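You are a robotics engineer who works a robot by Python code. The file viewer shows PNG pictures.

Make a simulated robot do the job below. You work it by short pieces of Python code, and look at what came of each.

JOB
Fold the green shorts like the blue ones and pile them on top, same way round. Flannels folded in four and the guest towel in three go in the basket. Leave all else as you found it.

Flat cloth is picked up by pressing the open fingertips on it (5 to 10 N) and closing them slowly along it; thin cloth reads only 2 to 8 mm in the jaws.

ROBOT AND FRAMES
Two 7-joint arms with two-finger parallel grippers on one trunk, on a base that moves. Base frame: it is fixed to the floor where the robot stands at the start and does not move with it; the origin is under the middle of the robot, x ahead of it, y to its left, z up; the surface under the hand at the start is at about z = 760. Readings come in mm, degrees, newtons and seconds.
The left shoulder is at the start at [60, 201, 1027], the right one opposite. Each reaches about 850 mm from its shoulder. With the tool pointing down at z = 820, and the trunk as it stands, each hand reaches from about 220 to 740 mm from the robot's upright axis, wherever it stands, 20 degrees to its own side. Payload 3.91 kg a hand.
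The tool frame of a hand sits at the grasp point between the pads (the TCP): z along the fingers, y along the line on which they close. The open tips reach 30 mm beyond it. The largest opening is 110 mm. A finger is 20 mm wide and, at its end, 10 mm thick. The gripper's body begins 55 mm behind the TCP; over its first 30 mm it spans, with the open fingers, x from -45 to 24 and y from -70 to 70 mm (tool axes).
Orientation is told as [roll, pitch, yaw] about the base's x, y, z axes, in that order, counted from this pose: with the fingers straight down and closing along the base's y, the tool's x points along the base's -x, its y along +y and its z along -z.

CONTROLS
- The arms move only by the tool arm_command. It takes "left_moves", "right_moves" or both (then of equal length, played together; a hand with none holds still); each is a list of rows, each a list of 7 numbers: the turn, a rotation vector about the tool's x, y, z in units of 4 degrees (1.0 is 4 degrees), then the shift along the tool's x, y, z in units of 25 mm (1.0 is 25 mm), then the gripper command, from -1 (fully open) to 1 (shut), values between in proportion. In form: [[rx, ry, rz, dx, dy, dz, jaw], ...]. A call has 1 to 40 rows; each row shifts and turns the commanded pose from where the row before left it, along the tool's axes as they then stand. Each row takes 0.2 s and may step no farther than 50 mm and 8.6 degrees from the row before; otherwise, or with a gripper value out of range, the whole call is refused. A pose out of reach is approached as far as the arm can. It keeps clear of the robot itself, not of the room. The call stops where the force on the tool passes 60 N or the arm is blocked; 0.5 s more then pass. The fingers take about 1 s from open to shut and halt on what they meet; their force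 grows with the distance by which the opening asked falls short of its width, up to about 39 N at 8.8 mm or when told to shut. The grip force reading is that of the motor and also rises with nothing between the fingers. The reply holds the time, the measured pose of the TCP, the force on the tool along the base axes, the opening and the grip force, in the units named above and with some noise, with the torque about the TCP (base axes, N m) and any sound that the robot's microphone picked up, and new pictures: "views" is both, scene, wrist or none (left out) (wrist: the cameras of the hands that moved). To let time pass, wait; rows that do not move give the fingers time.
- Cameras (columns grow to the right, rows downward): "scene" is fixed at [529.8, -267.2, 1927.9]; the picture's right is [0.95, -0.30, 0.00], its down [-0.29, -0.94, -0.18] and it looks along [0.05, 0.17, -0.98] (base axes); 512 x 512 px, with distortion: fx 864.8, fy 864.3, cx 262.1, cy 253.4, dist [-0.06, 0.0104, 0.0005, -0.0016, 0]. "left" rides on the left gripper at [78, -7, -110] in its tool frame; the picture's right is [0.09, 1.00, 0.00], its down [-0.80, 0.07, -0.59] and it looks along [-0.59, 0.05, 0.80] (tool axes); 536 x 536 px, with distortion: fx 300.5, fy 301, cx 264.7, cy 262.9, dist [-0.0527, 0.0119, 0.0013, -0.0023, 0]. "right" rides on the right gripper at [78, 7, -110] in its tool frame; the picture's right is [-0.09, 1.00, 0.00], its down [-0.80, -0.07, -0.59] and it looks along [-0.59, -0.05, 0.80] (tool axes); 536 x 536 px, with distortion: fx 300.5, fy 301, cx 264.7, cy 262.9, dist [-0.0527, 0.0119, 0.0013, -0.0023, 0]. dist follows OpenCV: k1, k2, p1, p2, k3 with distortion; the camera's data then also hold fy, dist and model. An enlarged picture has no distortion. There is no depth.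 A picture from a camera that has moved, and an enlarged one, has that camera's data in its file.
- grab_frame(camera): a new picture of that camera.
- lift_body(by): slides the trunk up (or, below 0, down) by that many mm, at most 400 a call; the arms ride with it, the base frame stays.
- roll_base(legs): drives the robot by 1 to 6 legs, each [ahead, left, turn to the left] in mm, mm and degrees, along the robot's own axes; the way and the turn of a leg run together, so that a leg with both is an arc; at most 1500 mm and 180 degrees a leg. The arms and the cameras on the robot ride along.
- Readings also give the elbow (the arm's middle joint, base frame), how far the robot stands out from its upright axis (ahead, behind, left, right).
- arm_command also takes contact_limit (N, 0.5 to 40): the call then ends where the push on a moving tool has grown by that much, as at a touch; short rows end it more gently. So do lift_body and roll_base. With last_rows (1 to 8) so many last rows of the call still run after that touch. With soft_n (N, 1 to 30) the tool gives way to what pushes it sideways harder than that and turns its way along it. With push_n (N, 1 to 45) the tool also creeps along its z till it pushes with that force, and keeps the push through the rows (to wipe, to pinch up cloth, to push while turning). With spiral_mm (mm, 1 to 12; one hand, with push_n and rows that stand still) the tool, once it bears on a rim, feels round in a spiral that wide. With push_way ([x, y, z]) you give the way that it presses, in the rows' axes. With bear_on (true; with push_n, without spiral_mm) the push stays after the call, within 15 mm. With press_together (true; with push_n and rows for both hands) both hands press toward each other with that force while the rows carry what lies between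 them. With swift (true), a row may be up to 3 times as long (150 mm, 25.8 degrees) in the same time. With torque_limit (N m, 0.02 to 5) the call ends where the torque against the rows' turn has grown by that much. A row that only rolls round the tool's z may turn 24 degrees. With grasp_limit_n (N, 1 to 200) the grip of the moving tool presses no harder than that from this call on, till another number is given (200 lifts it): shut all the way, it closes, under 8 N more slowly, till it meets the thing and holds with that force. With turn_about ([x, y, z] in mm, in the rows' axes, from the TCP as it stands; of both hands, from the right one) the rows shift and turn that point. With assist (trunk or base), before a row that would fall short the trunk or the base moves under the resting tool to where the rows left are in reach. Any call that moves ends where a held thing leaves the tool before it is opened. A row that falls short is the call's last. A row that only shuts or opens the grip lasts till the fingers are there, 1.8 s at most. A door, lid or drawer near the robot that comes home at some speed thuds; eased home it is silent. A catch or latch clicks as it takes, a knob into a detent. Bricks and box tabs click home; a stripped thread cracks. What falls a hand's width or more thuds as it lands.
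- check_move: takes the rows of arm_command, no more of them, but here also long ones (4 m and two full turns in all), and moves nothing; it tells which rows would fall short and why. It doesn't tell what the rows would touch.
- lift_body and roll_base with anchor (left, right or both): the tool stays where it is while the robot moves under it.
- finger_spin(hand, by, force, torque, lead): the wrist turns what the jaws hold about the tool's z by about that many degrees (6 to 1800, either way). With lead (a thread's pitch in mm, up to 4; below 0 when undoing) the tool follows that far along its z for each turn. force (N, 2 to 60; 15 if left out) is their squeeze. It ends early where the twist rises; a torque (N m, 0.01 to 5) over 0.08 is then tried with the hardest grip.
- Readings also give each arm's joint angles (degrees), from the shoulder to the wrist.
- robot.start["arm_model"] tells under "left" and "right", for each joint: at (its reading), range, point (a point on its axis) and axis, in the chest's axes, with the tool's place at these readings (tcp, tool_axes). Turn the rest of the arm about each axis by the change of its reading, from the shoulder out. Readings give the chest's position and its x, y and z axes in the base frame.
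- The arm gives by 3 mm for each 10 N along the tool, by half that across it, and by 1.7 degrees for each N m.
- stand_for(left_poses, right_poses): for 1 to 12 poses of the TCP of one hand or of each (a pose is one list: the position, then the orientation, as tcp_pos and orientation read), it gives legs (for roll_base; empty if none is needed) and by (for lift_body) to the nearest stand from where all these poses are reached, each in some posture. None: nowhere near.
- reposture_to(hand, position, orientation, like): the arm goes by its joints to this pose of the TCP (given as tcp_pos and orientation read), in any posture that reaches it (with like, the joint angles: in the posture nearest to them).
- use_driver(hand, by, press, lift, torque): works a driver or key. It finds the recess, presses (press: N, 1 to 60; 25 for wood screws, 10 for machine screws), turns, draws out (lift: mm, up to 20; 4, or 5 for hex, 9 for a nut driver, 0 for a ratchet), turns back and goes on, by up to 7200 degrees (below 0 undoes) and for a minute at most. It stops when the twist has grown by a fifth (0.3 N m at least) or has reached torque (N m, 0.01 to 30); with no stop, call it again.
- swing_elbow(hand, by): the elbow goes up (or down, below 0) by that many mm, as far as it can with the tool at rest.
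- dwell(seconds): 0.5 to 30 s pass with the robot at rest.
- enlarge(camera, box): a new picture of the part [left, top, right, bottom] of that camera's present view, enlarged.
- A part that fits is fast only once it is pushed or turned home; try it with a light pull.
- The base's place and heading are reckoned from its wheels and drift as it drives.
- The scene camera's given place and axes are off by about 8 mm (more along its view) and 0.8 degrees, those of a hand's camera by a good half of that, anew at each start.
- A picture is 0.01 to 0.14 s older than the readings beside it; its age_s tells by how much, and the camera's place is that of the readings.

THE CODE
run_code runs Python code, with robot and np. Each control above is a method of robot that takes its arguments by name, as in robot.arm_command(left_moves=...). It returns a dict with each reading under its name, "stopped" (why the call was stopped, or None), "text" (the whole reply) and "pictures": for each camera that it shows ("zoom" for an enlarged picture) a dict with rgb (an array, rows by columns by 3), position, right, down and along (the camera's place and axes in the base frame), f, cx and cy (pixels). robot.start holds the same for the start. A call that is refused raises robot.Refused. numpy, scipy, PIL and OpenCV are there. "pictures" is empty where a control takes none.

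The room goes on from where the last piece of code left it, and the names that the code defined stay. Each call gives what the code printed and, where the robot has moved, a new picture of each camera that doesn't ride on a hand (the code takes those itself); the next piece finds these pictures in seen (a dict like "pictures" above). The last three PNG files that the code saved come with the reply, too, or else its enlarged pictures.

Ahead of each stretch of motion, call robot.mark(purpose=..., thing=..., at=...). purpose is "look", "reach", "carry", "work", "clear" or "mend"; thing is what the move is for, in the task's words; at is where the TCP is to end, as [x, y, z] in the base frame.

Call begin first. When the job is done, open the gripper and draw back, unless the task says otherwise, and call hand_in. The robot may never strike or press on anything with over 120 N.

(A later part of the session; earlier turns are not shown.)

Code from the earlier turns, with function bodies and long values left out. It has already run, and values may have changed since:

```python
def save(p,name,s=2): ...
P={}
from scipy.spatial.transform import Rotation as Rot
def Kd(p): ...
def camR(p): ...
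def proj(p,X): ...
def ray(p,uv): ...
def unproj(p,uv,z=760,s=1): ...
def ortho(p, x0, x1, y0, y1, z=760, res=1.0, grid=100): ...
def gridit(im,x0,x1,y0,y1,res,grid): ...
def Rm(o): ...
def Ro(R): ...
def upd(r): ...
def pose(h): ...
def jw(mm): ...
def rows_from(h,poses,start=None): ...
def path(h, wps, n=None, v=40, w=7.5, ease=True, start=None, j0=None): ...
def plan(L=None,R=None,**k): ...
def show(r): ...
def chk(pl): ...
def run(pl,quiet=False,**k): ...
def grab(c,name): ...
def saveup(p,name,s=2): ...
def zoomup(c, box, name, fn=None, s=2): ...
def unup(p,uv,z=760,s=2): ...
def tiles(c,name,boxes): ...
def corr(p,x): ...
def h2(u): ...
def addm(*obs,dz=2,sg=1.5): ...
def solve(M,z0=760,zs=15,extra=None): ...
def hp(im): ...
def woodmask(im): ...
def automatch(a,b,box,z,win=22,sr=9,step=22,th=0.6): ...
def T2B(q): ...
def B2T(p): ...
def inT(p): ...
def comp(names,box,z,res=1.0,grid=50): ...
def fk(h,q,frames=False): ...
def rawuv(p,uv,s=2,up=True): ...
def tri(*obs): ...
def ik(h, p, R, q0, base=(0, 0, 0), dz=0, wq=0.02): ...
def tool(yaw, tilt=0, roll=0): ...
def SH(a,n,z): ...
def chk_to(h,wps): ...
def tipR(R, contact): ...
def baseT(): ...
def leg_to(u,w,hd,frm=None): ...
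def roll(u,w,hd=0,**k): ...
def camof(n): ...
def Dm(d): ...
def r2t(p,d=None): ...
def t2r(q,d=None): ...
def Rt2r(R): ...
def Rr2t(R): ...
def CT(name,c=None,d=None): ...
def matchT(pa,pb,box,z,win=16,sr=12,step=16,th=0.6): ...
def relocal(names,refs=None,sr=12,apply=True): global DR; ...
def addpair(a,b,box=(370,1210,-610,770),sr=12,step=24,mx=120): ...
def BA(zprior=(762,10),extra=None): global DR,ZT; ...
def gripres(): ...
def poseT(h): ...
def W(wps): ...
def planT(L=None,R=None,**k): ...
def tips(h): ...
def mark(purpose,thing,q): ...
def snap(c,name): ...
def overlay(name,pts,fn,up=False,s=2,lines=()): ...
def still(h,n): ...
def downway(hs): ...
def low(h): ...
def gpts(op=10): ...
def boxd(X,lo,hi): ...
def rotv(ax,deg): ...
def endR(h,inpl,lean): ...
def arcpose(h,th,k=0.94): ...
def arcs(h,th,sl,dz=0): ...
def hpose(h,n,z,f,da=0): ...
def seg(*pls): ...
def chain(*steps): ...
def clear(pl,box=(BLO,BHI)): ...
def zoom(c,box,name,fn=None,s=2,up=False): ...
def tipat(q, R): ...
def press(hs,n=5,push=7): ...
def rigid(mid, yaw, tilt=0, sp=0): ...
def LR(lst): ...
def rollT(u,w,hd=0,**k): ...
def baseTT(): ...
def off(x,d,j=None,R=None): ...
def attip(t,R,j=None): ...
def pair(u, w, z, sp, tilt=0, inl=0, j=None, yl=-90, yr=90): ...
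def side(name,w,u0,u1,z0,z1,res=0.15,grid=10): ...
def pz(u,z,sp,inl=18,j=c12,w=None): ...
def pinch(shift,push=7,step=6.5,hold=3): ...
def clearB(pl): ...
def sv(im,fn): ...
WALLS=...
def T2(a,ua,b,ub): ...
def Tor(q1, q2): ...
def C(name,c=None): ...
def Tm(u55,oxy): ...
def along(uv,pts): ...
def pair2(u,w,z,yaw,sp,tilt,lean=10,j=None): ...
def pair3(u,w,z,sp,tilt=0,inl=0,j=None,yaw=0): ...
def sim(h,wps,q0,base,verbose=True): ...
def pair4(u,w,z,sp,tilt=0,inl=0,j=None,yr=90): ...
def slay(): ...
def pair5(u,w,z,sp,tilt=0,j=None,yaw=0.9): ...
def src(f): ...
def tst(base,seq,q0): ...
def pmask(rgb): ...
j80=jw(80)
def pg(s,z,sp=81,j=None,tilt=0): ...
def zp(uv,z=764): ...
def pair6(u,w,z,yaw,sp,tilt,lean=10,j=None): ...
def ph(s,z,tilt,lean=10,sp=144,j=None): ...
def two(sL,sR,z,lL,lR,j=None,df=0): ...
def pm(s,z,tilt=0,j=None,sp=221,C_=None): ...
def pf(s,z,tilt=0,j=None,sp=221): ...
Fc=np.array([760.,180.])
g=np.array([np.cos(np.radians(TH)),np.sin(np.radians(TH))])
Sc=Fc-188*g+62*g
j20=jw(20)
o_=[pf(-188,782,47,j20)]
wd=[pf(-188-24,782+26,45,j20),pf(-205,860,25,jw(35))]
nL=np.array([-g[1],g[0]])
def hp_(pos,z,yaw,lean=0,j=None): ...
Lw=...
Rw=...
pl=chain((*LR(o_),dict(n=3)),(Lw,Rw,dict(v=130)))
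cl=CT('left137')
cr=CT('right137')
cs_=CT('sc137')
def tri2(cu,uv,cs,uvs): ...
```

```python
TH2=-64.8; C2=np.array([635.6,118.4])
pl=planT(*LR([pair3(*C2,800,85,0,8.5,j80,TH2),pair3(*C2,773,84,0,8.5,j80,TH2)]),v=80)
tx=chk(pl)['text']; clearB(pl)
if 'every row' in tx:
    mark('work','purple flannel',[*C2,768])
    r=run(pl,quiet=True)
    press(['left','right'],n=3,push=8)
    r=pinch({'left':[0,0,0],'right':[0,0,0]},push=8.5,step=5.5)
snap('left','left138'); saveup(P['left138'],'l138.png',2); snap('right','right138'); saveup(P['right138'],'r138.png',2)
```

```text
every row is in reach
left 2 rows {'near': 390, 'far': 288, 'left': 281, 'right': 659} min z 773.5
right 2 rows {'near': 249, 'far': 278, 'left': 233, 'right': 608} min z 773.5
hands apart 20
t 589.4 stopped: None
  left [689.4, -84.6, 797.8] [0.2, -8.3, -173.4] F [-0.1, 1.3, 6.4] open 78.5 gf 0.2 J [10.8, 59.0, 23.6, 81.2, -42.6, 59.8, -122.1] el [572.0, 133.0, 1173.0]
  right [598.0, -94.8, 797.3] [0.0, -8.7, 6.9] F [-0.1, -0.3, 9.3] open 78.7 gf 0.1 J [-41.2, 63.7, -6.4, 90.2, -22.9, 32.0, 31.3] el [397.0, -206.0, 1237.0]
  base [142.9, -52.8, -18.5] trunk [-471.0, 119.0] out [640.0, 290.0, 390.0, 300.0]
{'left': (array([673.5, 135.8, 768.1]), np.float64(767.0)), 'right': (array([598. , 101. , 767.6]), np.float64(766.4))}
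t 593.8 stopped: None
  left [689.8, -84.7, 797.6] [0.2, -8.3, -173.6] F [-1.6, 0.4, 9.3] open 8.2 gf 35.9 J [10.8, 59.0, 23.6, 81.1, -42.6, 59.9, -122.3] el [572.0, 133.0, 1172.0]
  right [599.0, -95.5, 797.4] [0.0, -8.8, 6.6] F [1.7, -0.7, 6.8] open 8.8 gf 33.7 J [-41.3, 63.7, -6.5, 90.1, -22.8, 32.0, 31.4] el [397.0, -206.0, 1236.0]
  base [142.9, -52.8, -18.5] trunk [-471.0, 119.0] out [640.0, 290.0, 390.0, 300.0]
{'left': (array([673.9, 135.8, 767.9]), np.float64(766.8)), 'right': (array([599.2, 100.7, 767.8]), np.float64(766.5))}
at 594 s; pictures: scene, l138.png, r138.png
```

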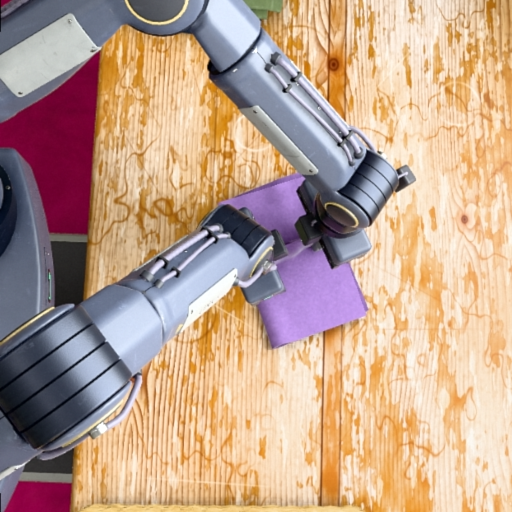

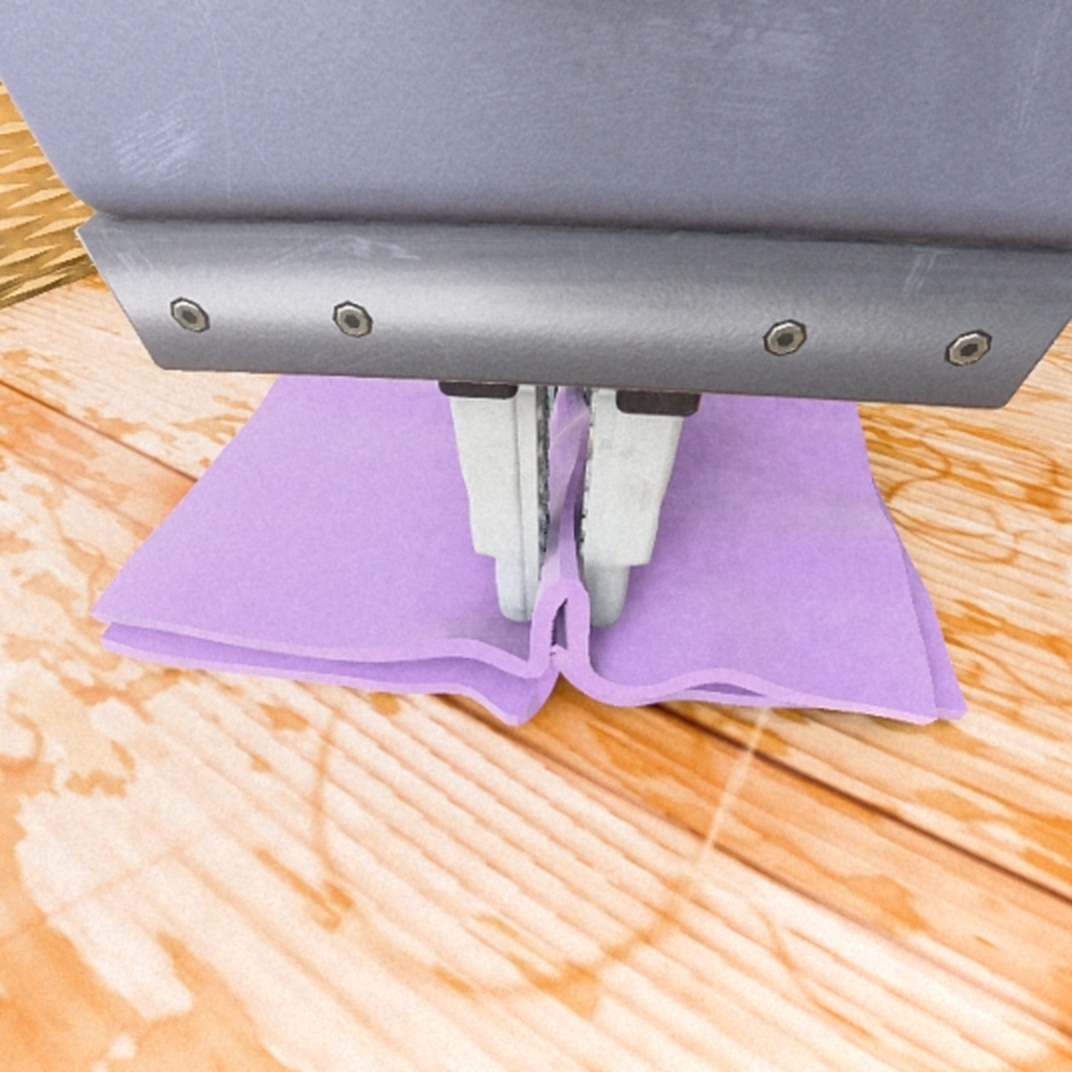

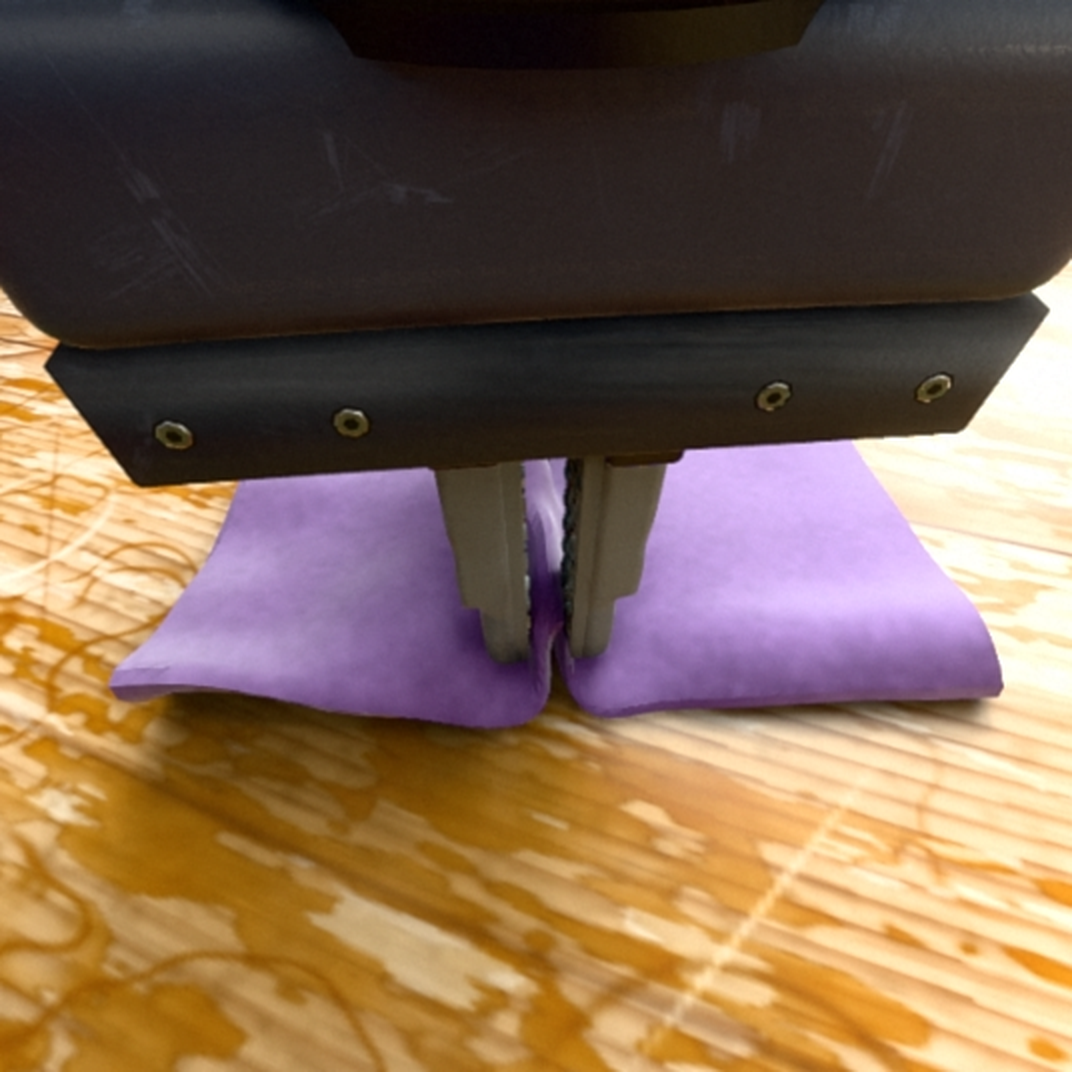

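```python
w_=[pair3(*C2,835,83,0,9,None,TH2),pair3(600,80,930,83,0,9,None,-50),pair3(520,20,995,83,0,9,None,-18),pair3(475,-8,1010,83,0,9,None,0)]
pl=planT(*LR(w_),v=120)
tx=chk(pl)['text']; clearB(pl)
if 'every row' in tx:
    mark('carry','purple flannel',[450,-324,1010])
    r=run(pl)
    r=rollT(125,-321,0)
snap('left','left139'); snap('right','right139')
relocal(['left139','right139'],refs=['sc18','left83','left86','right86'],sr=18)
print(baseTT(),tips('left'),tips('right'))
saveup(P['left139'],'l139.png',2); saveup(P['right139'],'r139.png',2)
zoomup('left',[380,540,760,920],'left139a',fn='a.png')
```

```text
every row is in reach
left 18 rows {'near': 289, 'far': 291, 'left': 281, 'right': 632} min z 798.8
right 18 rows {'near': 225, 'far': 283, 'left': 215, 'right': 493} min z 798.6
hands apart 19
t 597.9 stopped: None
  left [466.3, -117.6, 1036.9] [-0.1, -8.9, -108.4] F [0.2, -0.1, -0.1] open 7.8 gf 34.9 J [-11.5, 13.5, 28.2, 112.8, -16.7, 63.5, -41.6] el [371.0, 188.0, 1341.0]
  right [436.6, -202.6, 1037.2] [0.1, -8.8, 71.3] F [1.0, 0.1, 0.0] open 8.2 gf 31.0 J [-21.7, 11.4, 15.1, 113.5, -13.4, 63.0, -46.5] el [167.0, -367.0, 1347.0]
  base [142.9, -52.8, -18.5] trunk [-471.0, 119.0] out [380.0, 290.0, 370.0, 360.0]
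leg [ -23.8 -315.9    0. ]
t 600.4 stopped: None
  left [344.5, -407.2, 1036.6] [-0.2, -8.9, -108.0] F [-0.5, -0.3, -0.2] open 7.8 gf 35.3 J [-11.5, 13.5, 28.2, 112.8, -16.7, 63.5, -41.5] el [248.0, -103.0, 1341.0]
  right [315.1, -492.2, 1037.2] [0.0, -8.8, 71.6] F [1.0, 0.2, 0.0] open 8.2 gf 30.8 J [-21.8, 11.4, 15.1, 113.5, -13.4, 63.0, -46.5] el [46.0, -659.0, 1347.0]
  base [24.4, -344.1, -18.8] trunk [-471.0, 119.0] out [380.0, 290.0, 370.0, 360.0]
baseT [ 135.1 -317.4    0.2]
left139 sc18 1 [1.2 6.8] [0. 0.]
left139 left83 8 [3.1 5.7] [0.3 0.7]
right139 sc18 81 [0.2 6.2] [0.2 2.2]
right139 left83 29 [1.4 6.6] [0.5 3.5]
right139 left86 31 [-1.6  1.6] [1.1 3.7]
shift at [759.7 -52.8] [0.39, 5.29, -0.66] med res 0.5837415183906707 DR [-2.33, 13.72, -1.2]
[ 126.1 -306.4   -1. ] [ 450.  -273.3 1007. ] [ 448.2 -354.  1007.6]
at 602 s; pictures: scene, l139.png, r139.png, a.png
```

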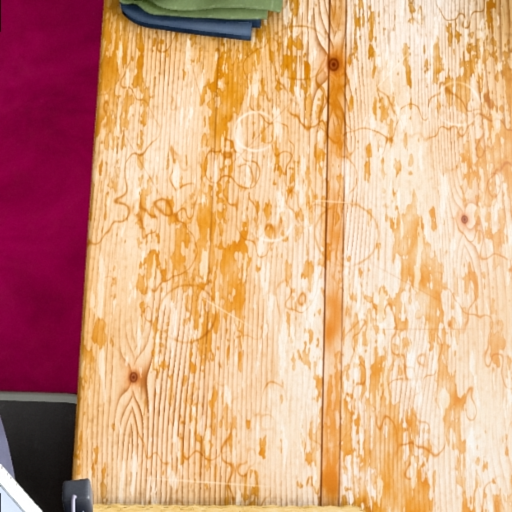

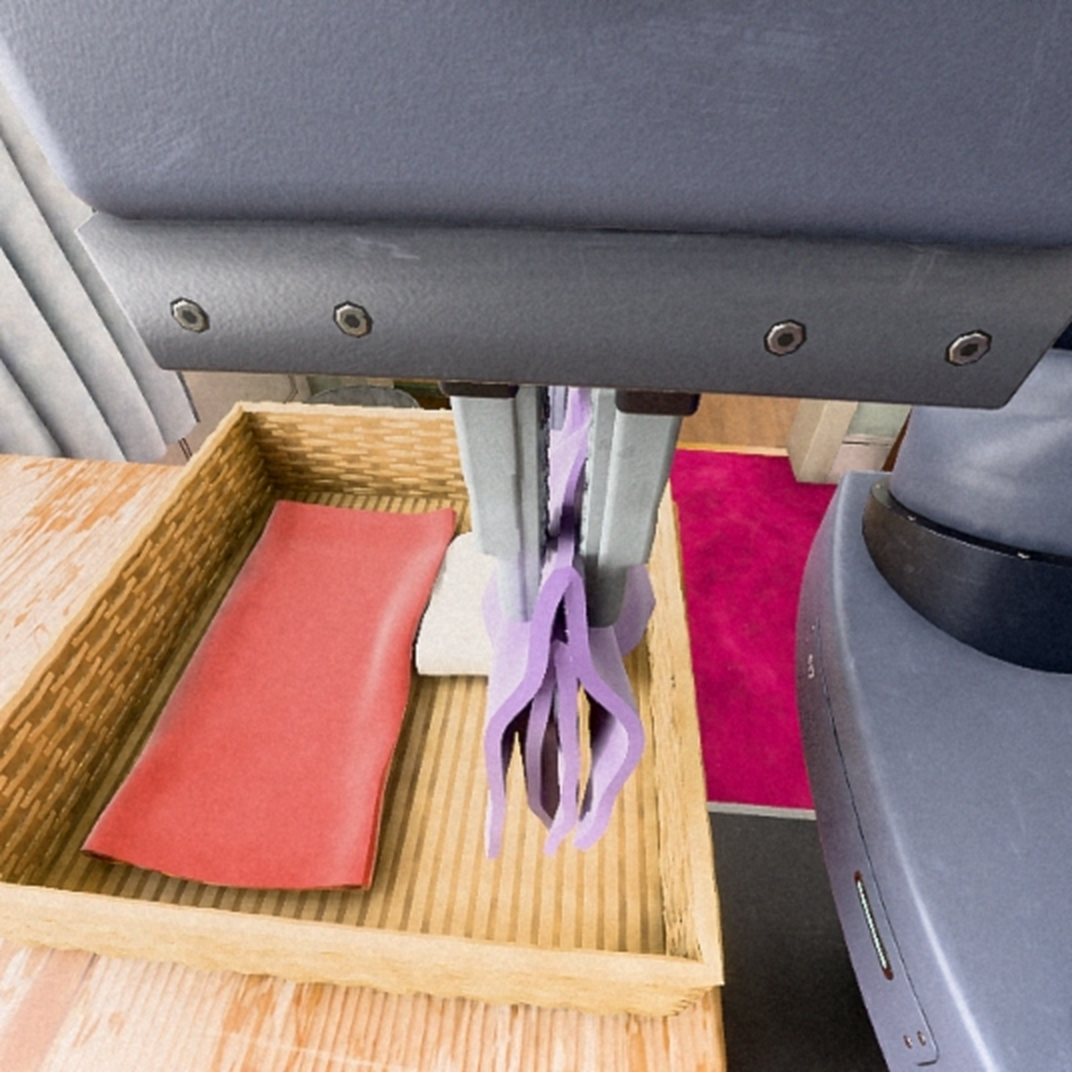

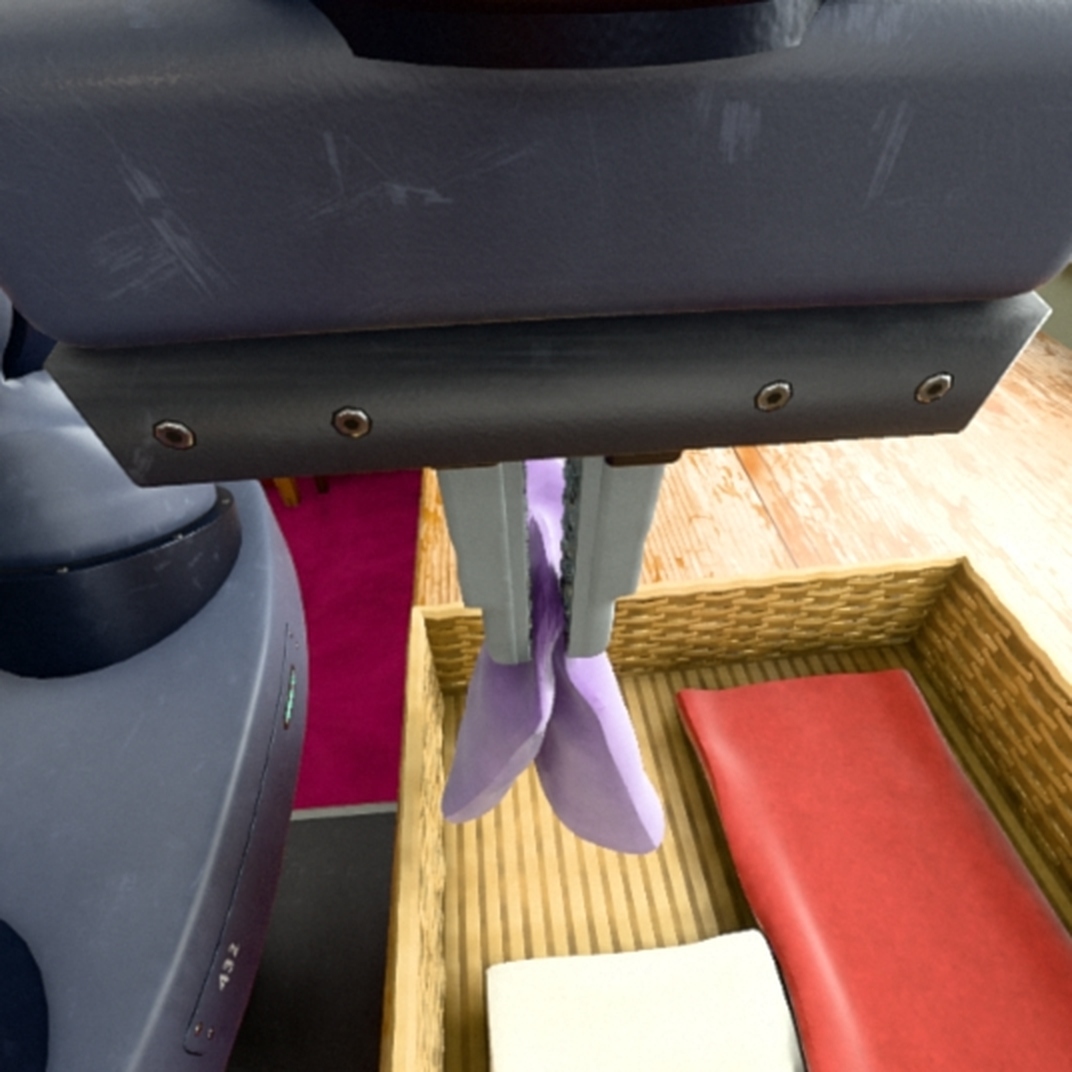

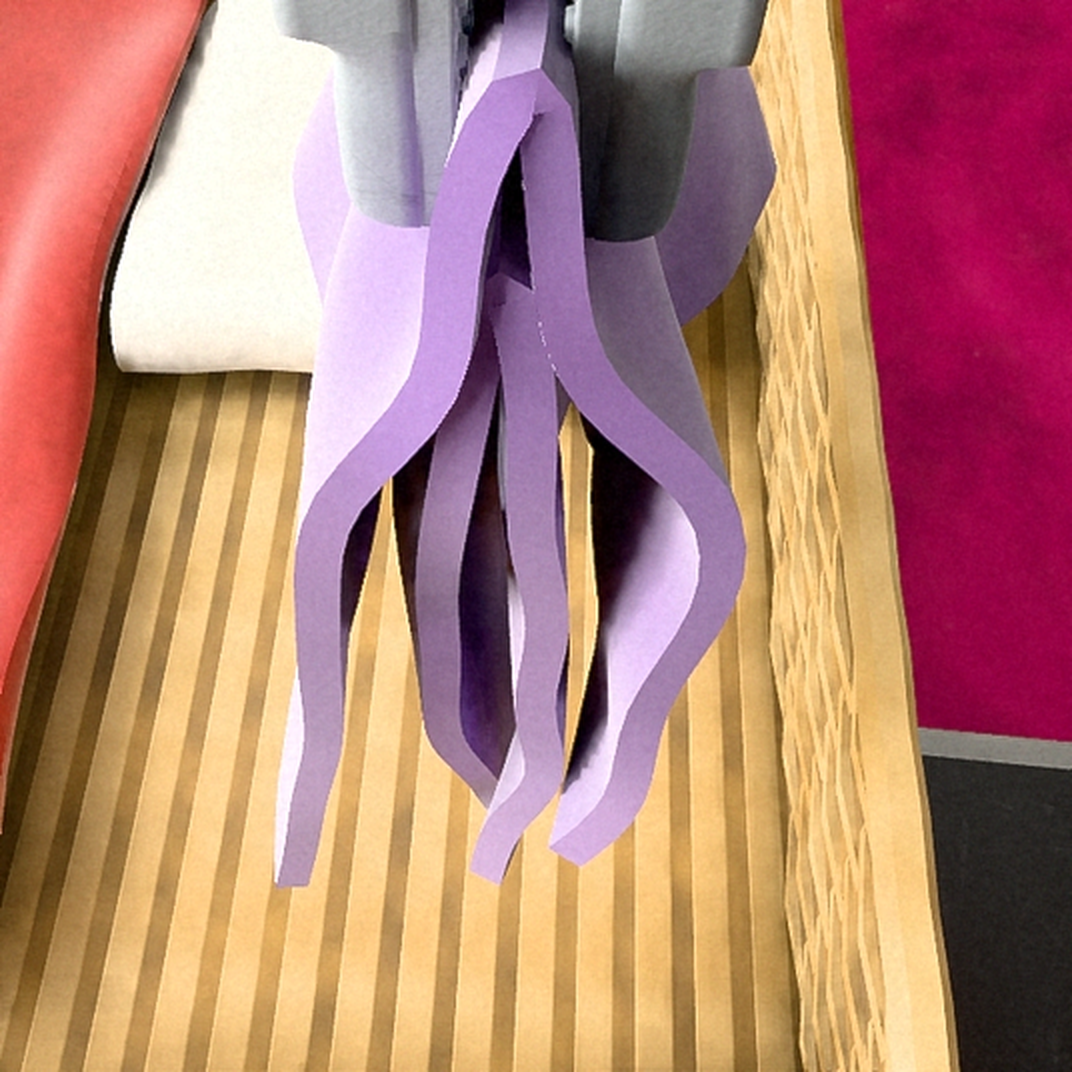

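```python
cl=CT('left139');cr=CT('right139')
print('near-left rim corner',T2(cl,(723,983),cr,(412,606)), unup(cl,(723,983),855),unup(cr,(412,606),855))
print('far-left rim',unup(cr,(966,558),855),'far-right rim',unup(cl,(237,402),855))
print('left rim inner',unup(cl,(400,930),855),unup(cl,(690,958),855),'outer',unup(cl,(400,955),855))
print('near wall floor',unup(cl,(663,940),766),unup(cl,(655,760),766),unup(cr,(445,900),766),unup(cr,(445,1060),766))
print('left wall floor',unup(cr,(620,675),766),unup(cr,(455,695),766))
print('towel near-left',T2(cl,(370,887),cr,(679,692)),'towel near',unup(cl,(395,760),780),unup(cl,(413,690),780))
print('cream fold',unup(cl,(420,673),778),unup(cl,(485,674),778),unup(cr,(490,967),785),unup(cr,(755,930),785))
print(WALLS)
```

```text
near-left rim corner (array([ 380.6, -215.7,  857.3]), [1.1, 1.1]) [[ 378.8 -216.1  855. ]] [[ 381.2 -214.   855. ]]
far-left rim [[ 735.5 -216.6  855. ]] far-right rim [[ 739.6 -591.9  855. ]]
left rim inner [[ 504.1 -223.3  855. ]] [[ 390.6 -223.5  855. ]] outer [[ 502.1 -214.8  855. ]]
near wall floor [[ 385.9 -247.8  766. ]] [[ 385.5 -347.5  766. ]] [[ 389.8 -352.8  766. ]] [[ 389.5 -423.2  766. ]]
left wall floor [[ 514.1 -219.7  766. ]] [[ 396.6 -222.8  766. ]]
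towel near-left (array([ 540.9, -253.4,  791.5]), [3.2, 3.2]) towel near [[ 544.8 -326.7  780. ]] [[ 544.9 -375.6  780. ]]
cream fold [[ 543.7 -390.2  778. ]] [[ 499.6 -393.6  778. ]] [[ 414.3 -390.4  785. ]] [[ 548.5 -389.2  785. ]]
{'near': ([383, -602, 760], [399, -210, 857]), 'far': ([731, -602, 760], [748, -210, 857]), 'left': ([383, -229, 760], [745, -210, 857]), 'right': ([383, -602, 760], [745, -588, 857])}
at 602 s; pictures: none, as the robot has not moved
```

```python
WS=-319
def pb(u,z,tilt,j=None,sp=82): return pair3(u,WS,z,sp,tilt,9,j,0.3)
a=[pb(432,950,-8),pb(420,897,-18)]
b=[pb(440,872,-22),pb(468,848,-27),pb(500,818,-33),pb(527,793,-38)]
wd=[pb(527,794,-38,jw(24)),pb(543,822,-34,jw(24)),pb(550,880,-15,jw(40))]
pl=chain((*LR(a),dict(v=90)),(*LR(b),dict(v=60)))
pla=chain((*LR(a),dict(v=90)),(*LR(b),dict(v=60)),(*LR(wd),dict(v=80)))
tx=chk(pla)['text']; clearB(pla)
```

```text
every row is in reach
left 11 rows {'near': 37, 'far': 66, 'left': 7, 'right': 279} min z 787.2
right 11 rows {'near': 37, 'far': 66, 'left': 99, 'right': 95} min z 787.2
hands apart 19
at 602 s; pictures: scene
```

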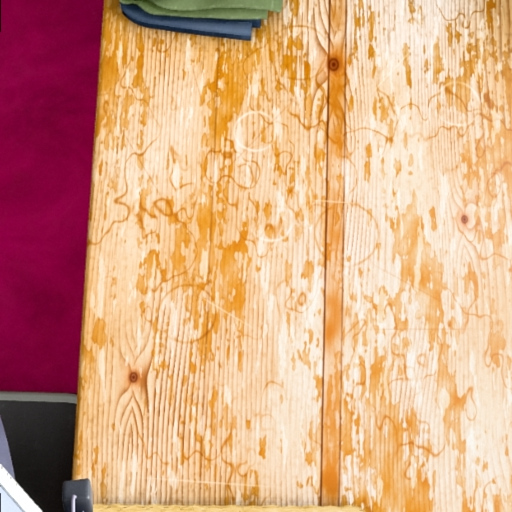

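```python
WS=-322
a=[pb(432,950,-8),pb(420,897,-18)]
b=[pb(440,872,-22),pb(468,848,-27),pb(500,818,-33),pb(527,793,-38)]
pl=chain((*LR(a),dict(v=90)),(*LR(b),dict(v=60)))
tx=chk(pl)['text']; clearB(pl)
mark('carry','purple flannel',[527,WS,793])
r=run(pl)
snap('left','left140'); snap('right','right140')
saveup(P['left140'],'l140.png',2); saveup(P['right140'],'r140.png',2)
```

```text
every row is in reach
left 7 rows {'near': 37, 'far': 66, 'left': 9, 'right': 276} min z 787.2
right 7 rows {'near': 37, 'far': 66, 'left': 102, 'right': 92} min z 787.2
hands apart 19
t 603.4 stopped: None
  left [431.7, -443.3, 816.9] [-38.3, -7.3, -101.7] F [-0.1, -0.3, 0.8] open 7.7 gf 34.5 J [-0.9, 64.9, 18.5, 79.2, -14.1, 76.4, -56.1] el [448.0, -226.0, 1164.0]
  right [403.7, -531.0, 816.7] [38.1, -7.1, 66.8] F [1.4, 0.6, 1.0] open 7.8 gf 30.2 J [-5.3, 62.7, 8.3, 79.7, -7.8, 76.6, -64.9] el [290.0, -674.0, 1183.0]
  base [24.3, -343.9, -18.8] trunk [-471.0, 119.0] out [610.0, 290.0, 320.0, 300.0]
at 603 s; pictures: scene, l140.png, r140.png
```

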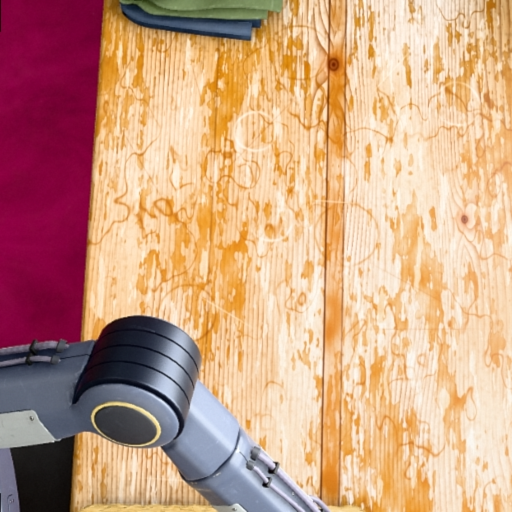

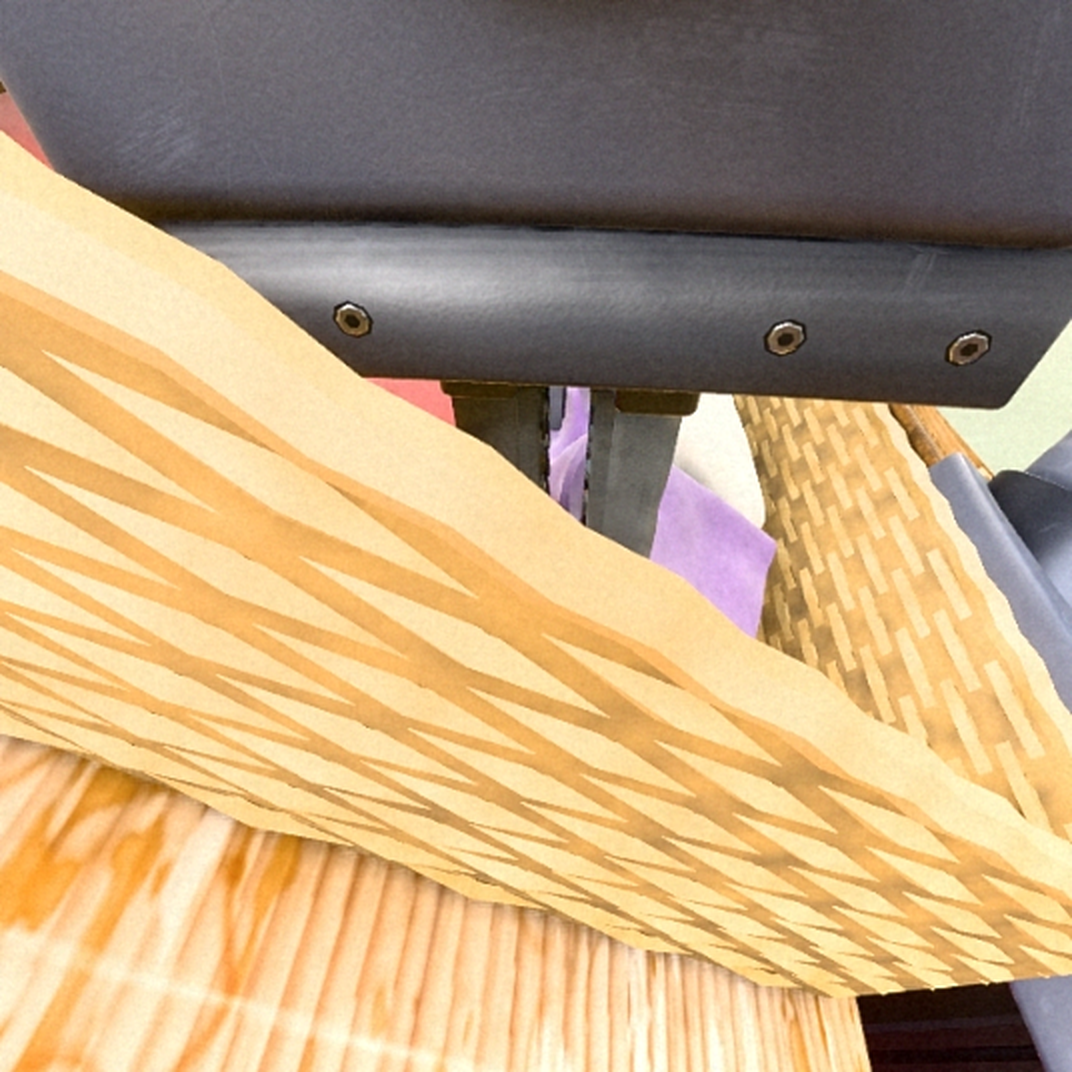

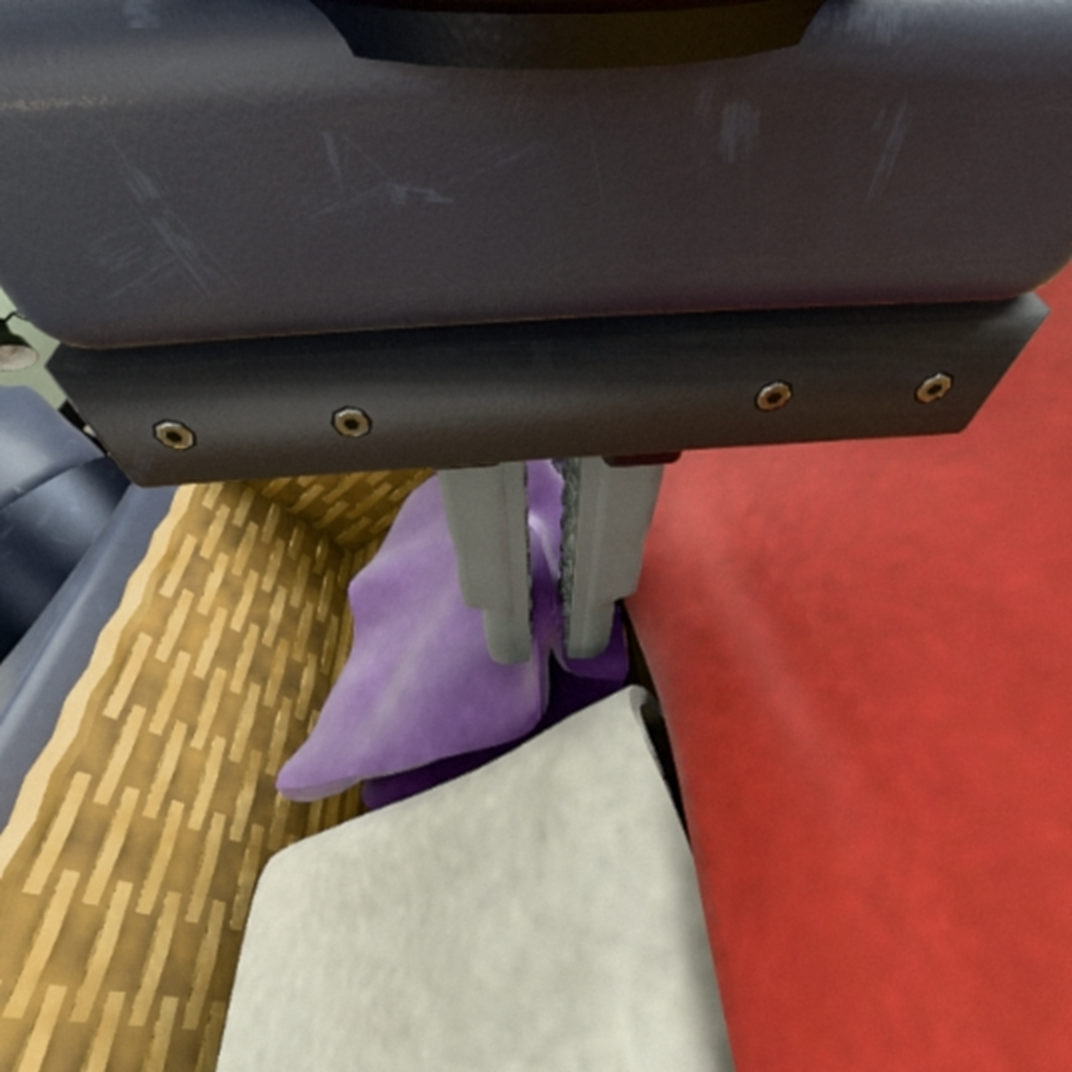

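```python
cl=CT('left140');cr=CT('right140')
print('top right corner',T2(cl,(776,545),cr,(279,783)))
print('bottom right',unup(cr,(365,800),772),unup(cr,(365,800),780),'belly',unup(cr,(627,660),774))
print('top edge',unup(cr,(351,590),790),unup(cr,(351,590),800),unup(cr,(435,478),785))
zoomup('right',[250,470,680,900],'right140a',fn='a.png')
```

```text
top right corner (array([ 416.8, -370.9,  798.5]), [1.1, 1.1])
bottom right [[ 429.9 -373.3  772. ]] [[ 440.5 -378.8  780. ]] belly [[ 537.7 -370.7  774. ]]
top edge [[ 427.8 -288.7  790. ]] [[ 443.5 -304.7  800. ]] [[ 470.2 -244.9  785. ]]
at 603 s; pictures: a.png
```

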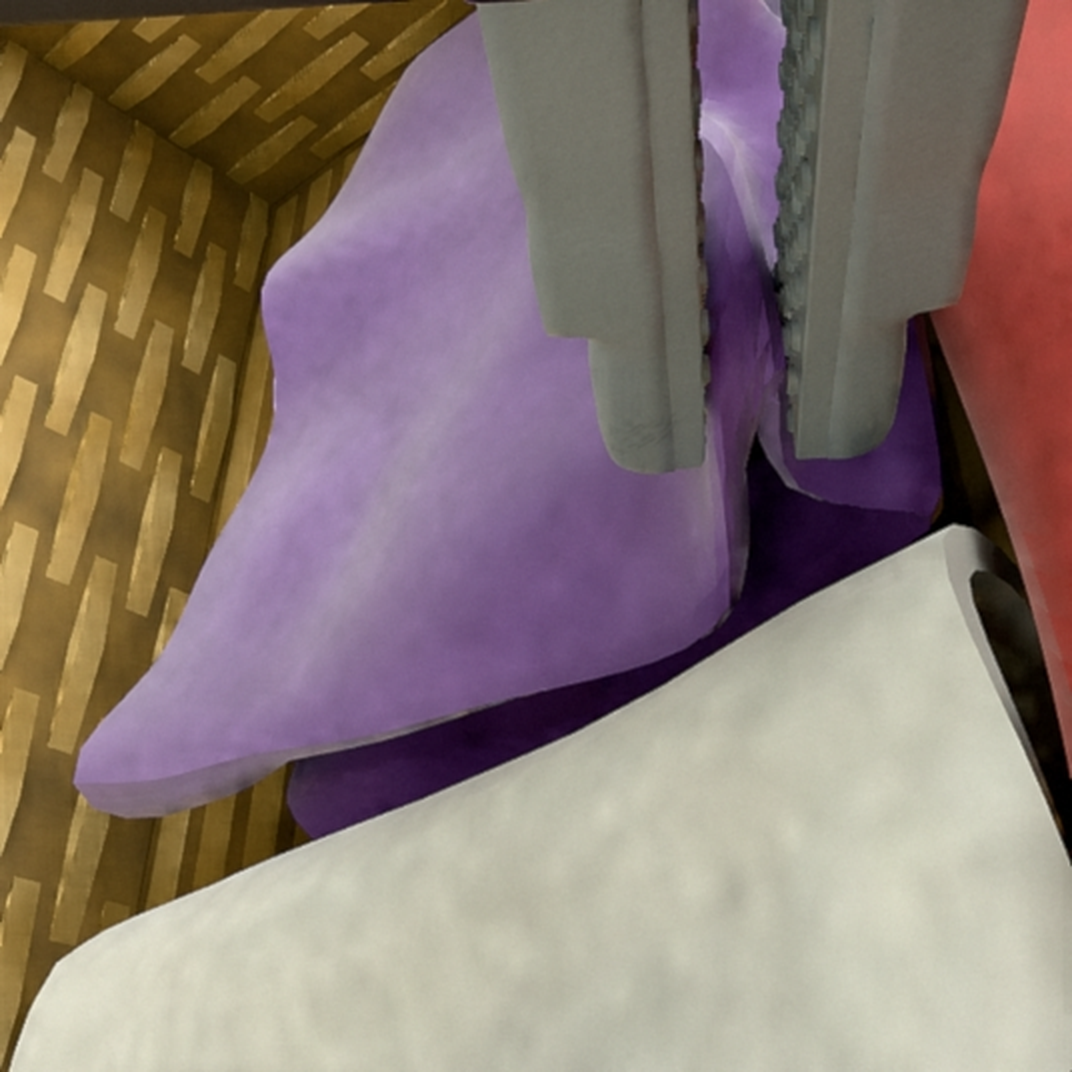

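```python
def pbr(u,z,tilt,ro,j=None):
    p_=pb(u,z,tilt,j); Rx=Rot.from_euler('x',ro,degrees=True).as_matrix(); out={}
    for h_,sg in (('left',1),('right',-1)):
        out[h_]=attip([u,WS+sg*41,z],Rx@p_[h_][1],j)
    return out
t_=pbr(512,832,-14,9); print(t_['left'][1][:,2],t_['right'][1][:,2])
pl=planT(*LR([t_]),v=60)
tx=chk(pl)['text']; clearB(pl)
mark('look','purple flannel',[512,WS,832])
r=run(pl)
snap('left','left141'); snap('right','right141')
saveup(P['left141'],'l141.png',2); saveup(P['right141'],'r141.png',2)
```

```text
[-0.2 -0.  -1. ] [-0.2  0.3 -0.9]
every row is in reach
left 4 rows {'near': 103, 'far': 87, 'left': 13, 'right': 269} min z 795.8
right 4 rows {'near': 98, 'far': 86, 'left': 105, 'right': 92} min z 795.0
hands apart 21
t 604.9 stopped: None
  left [407.6, -441.1, 860.2] [-14.1, 0.5, -105.4] F [0.2, -0.2, -0.4] open 7.7 gf 34.2 J [-13.7, 48.2, 14.0, 99.5, -25.6, 58.1, -40.8] el [382.0, -229.0, 1260.0]
  right [379.6, -526.8, 859.0] [14.9, -17.7, 70.3] F [1.2, -0.1, -0.1] open 7.8 gf 29.5 J [-2.5, 42.5, 12.3, 105.5, -9.6, 47.7, -68.6] el [208.0, -698.0, 1265.0]
  base [24.4, -343.9, -18.8] trunk [-471.0, 119.0] out [510.0, 290.0, 290.0, 350.0]
at 605 s; pictures: scene, l141.png, r141.png
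```

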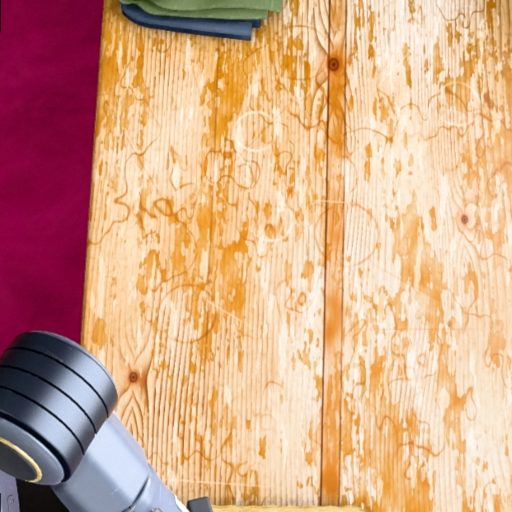

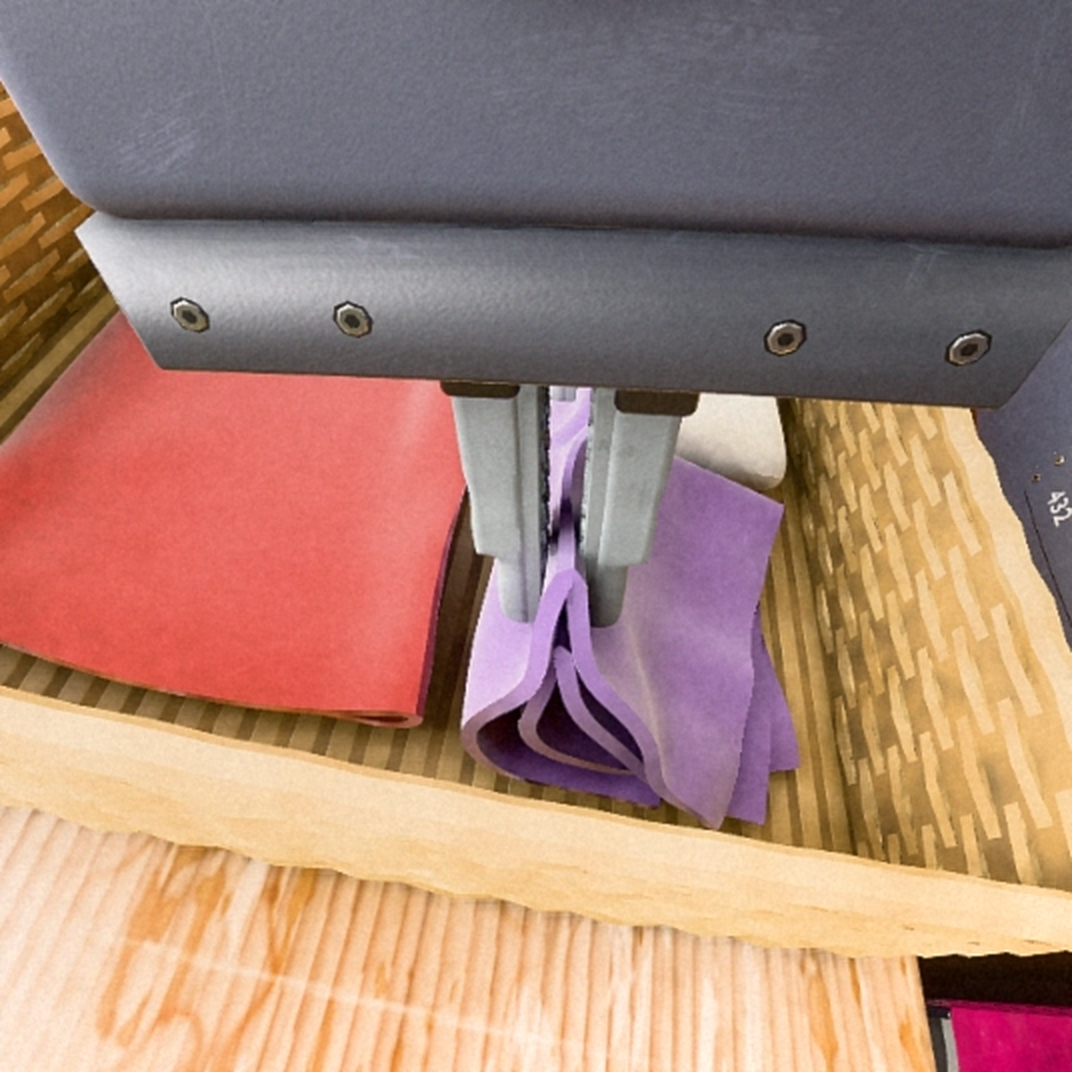

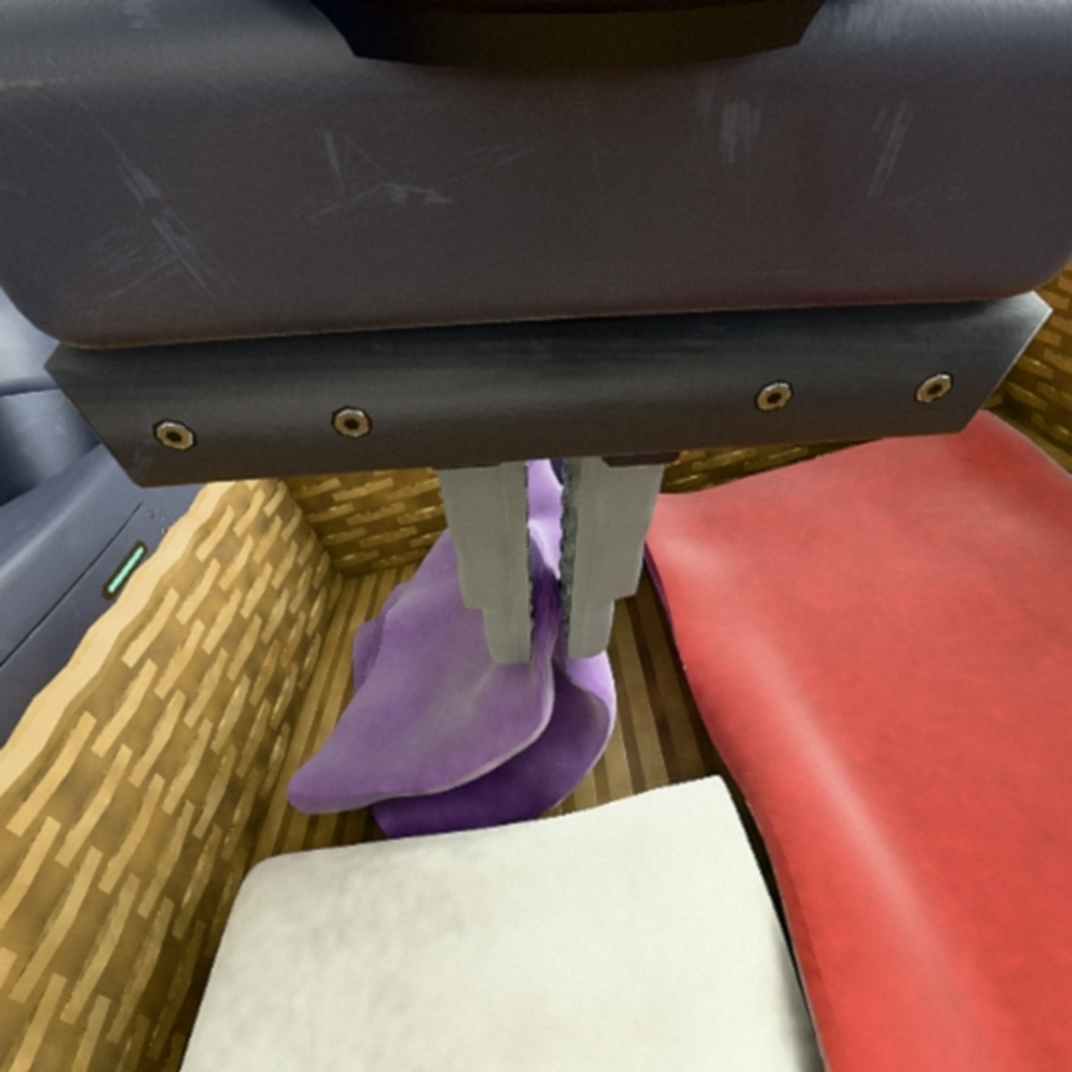

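```python
zoomup('left',[450,560,830,860],'left141a',fn='a.png')
cl=CT('left141')
for nm,uv,z in [('bottom',(659,806),770),('A',(798,768),774),('B',(765,823),777),('top',(718,830),783)]: print(nm,unup(cl,uv,z))
```

```text
bottom [[ 457.8 -248.6  770. ]]
A [[ 407.8 -269.2  774. ]]
B [[ 424.2 -247.7  777. ]]
top [[ 443.9 -241.4  783. ]]
at 605 s; pictures: a.png
```

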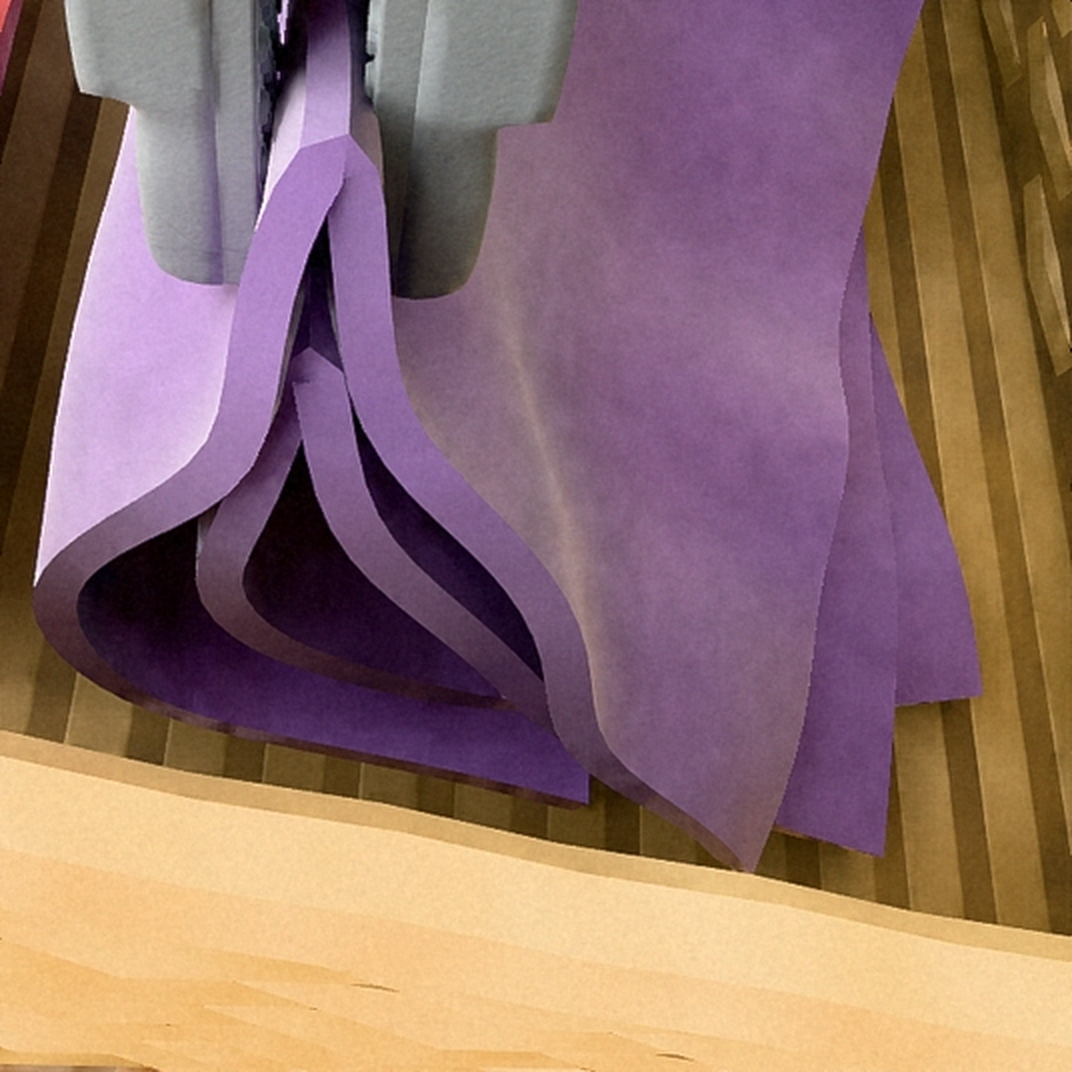

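```python
a=[pbr(480,900,-10,4),pb(420,985,-10),pb(362,985,-14)]
b=[pb(368,955,-18),pb(412,938,-30),pb(458,890,-41),pb(497,838,-44),pb(518,808,-44)]
pl=chain((*LR(a),dict(v=110)),(*LR(b),dict(v=70)))
tx=chk(pl)['text']; clearB(pl)
if 'every row' in tx:
    mark('mend','purple flannel',[518,WS,808])
    r=run(pl)
snap('left','left142'); snap('right','right142')
saveup(P['left142'],'l142.png',2); saveup(P['right142'],'r142.png',2)
```

```text
every row is in reach
left 17 rows {'near': 65, 'far': 65, 'left': 10, 'right': 271} min z 801.3
right 17 rows {'near': 65, 'far': 64, 'left': 102, 'right': 93} min z 801.3
hands apart 20
t 609.4 stopped: None
  left [425.9, -440.0, 830.3] [-43.8, -6.7, -101.7] F [-0.3, -0.7, -0.3] open 7.5 gf 33.6 J [-2.7, 65.2, 15.7, 76.9, -9.2, 82.5, -58.1] el [445.0, -235.0, 1166.0]
  right [398.7, -528.6, 830.4] [43.9, -6.7, 66.2] F [1.4, 0.4, 0.7] open 7.7 gf 29.2 J [-5.7, 63.6, 7.7, 77.1, -5.0, 83.3, -65.1] el [294.0, -671.0, 1179.0]
  base [24.4, -343.9, -18.8] trunk [-471.0, 119.0] out [620.0, 290.0, 310.0, 290.0]
at 609 s; pictures: scene, l142.png, r142.png
```

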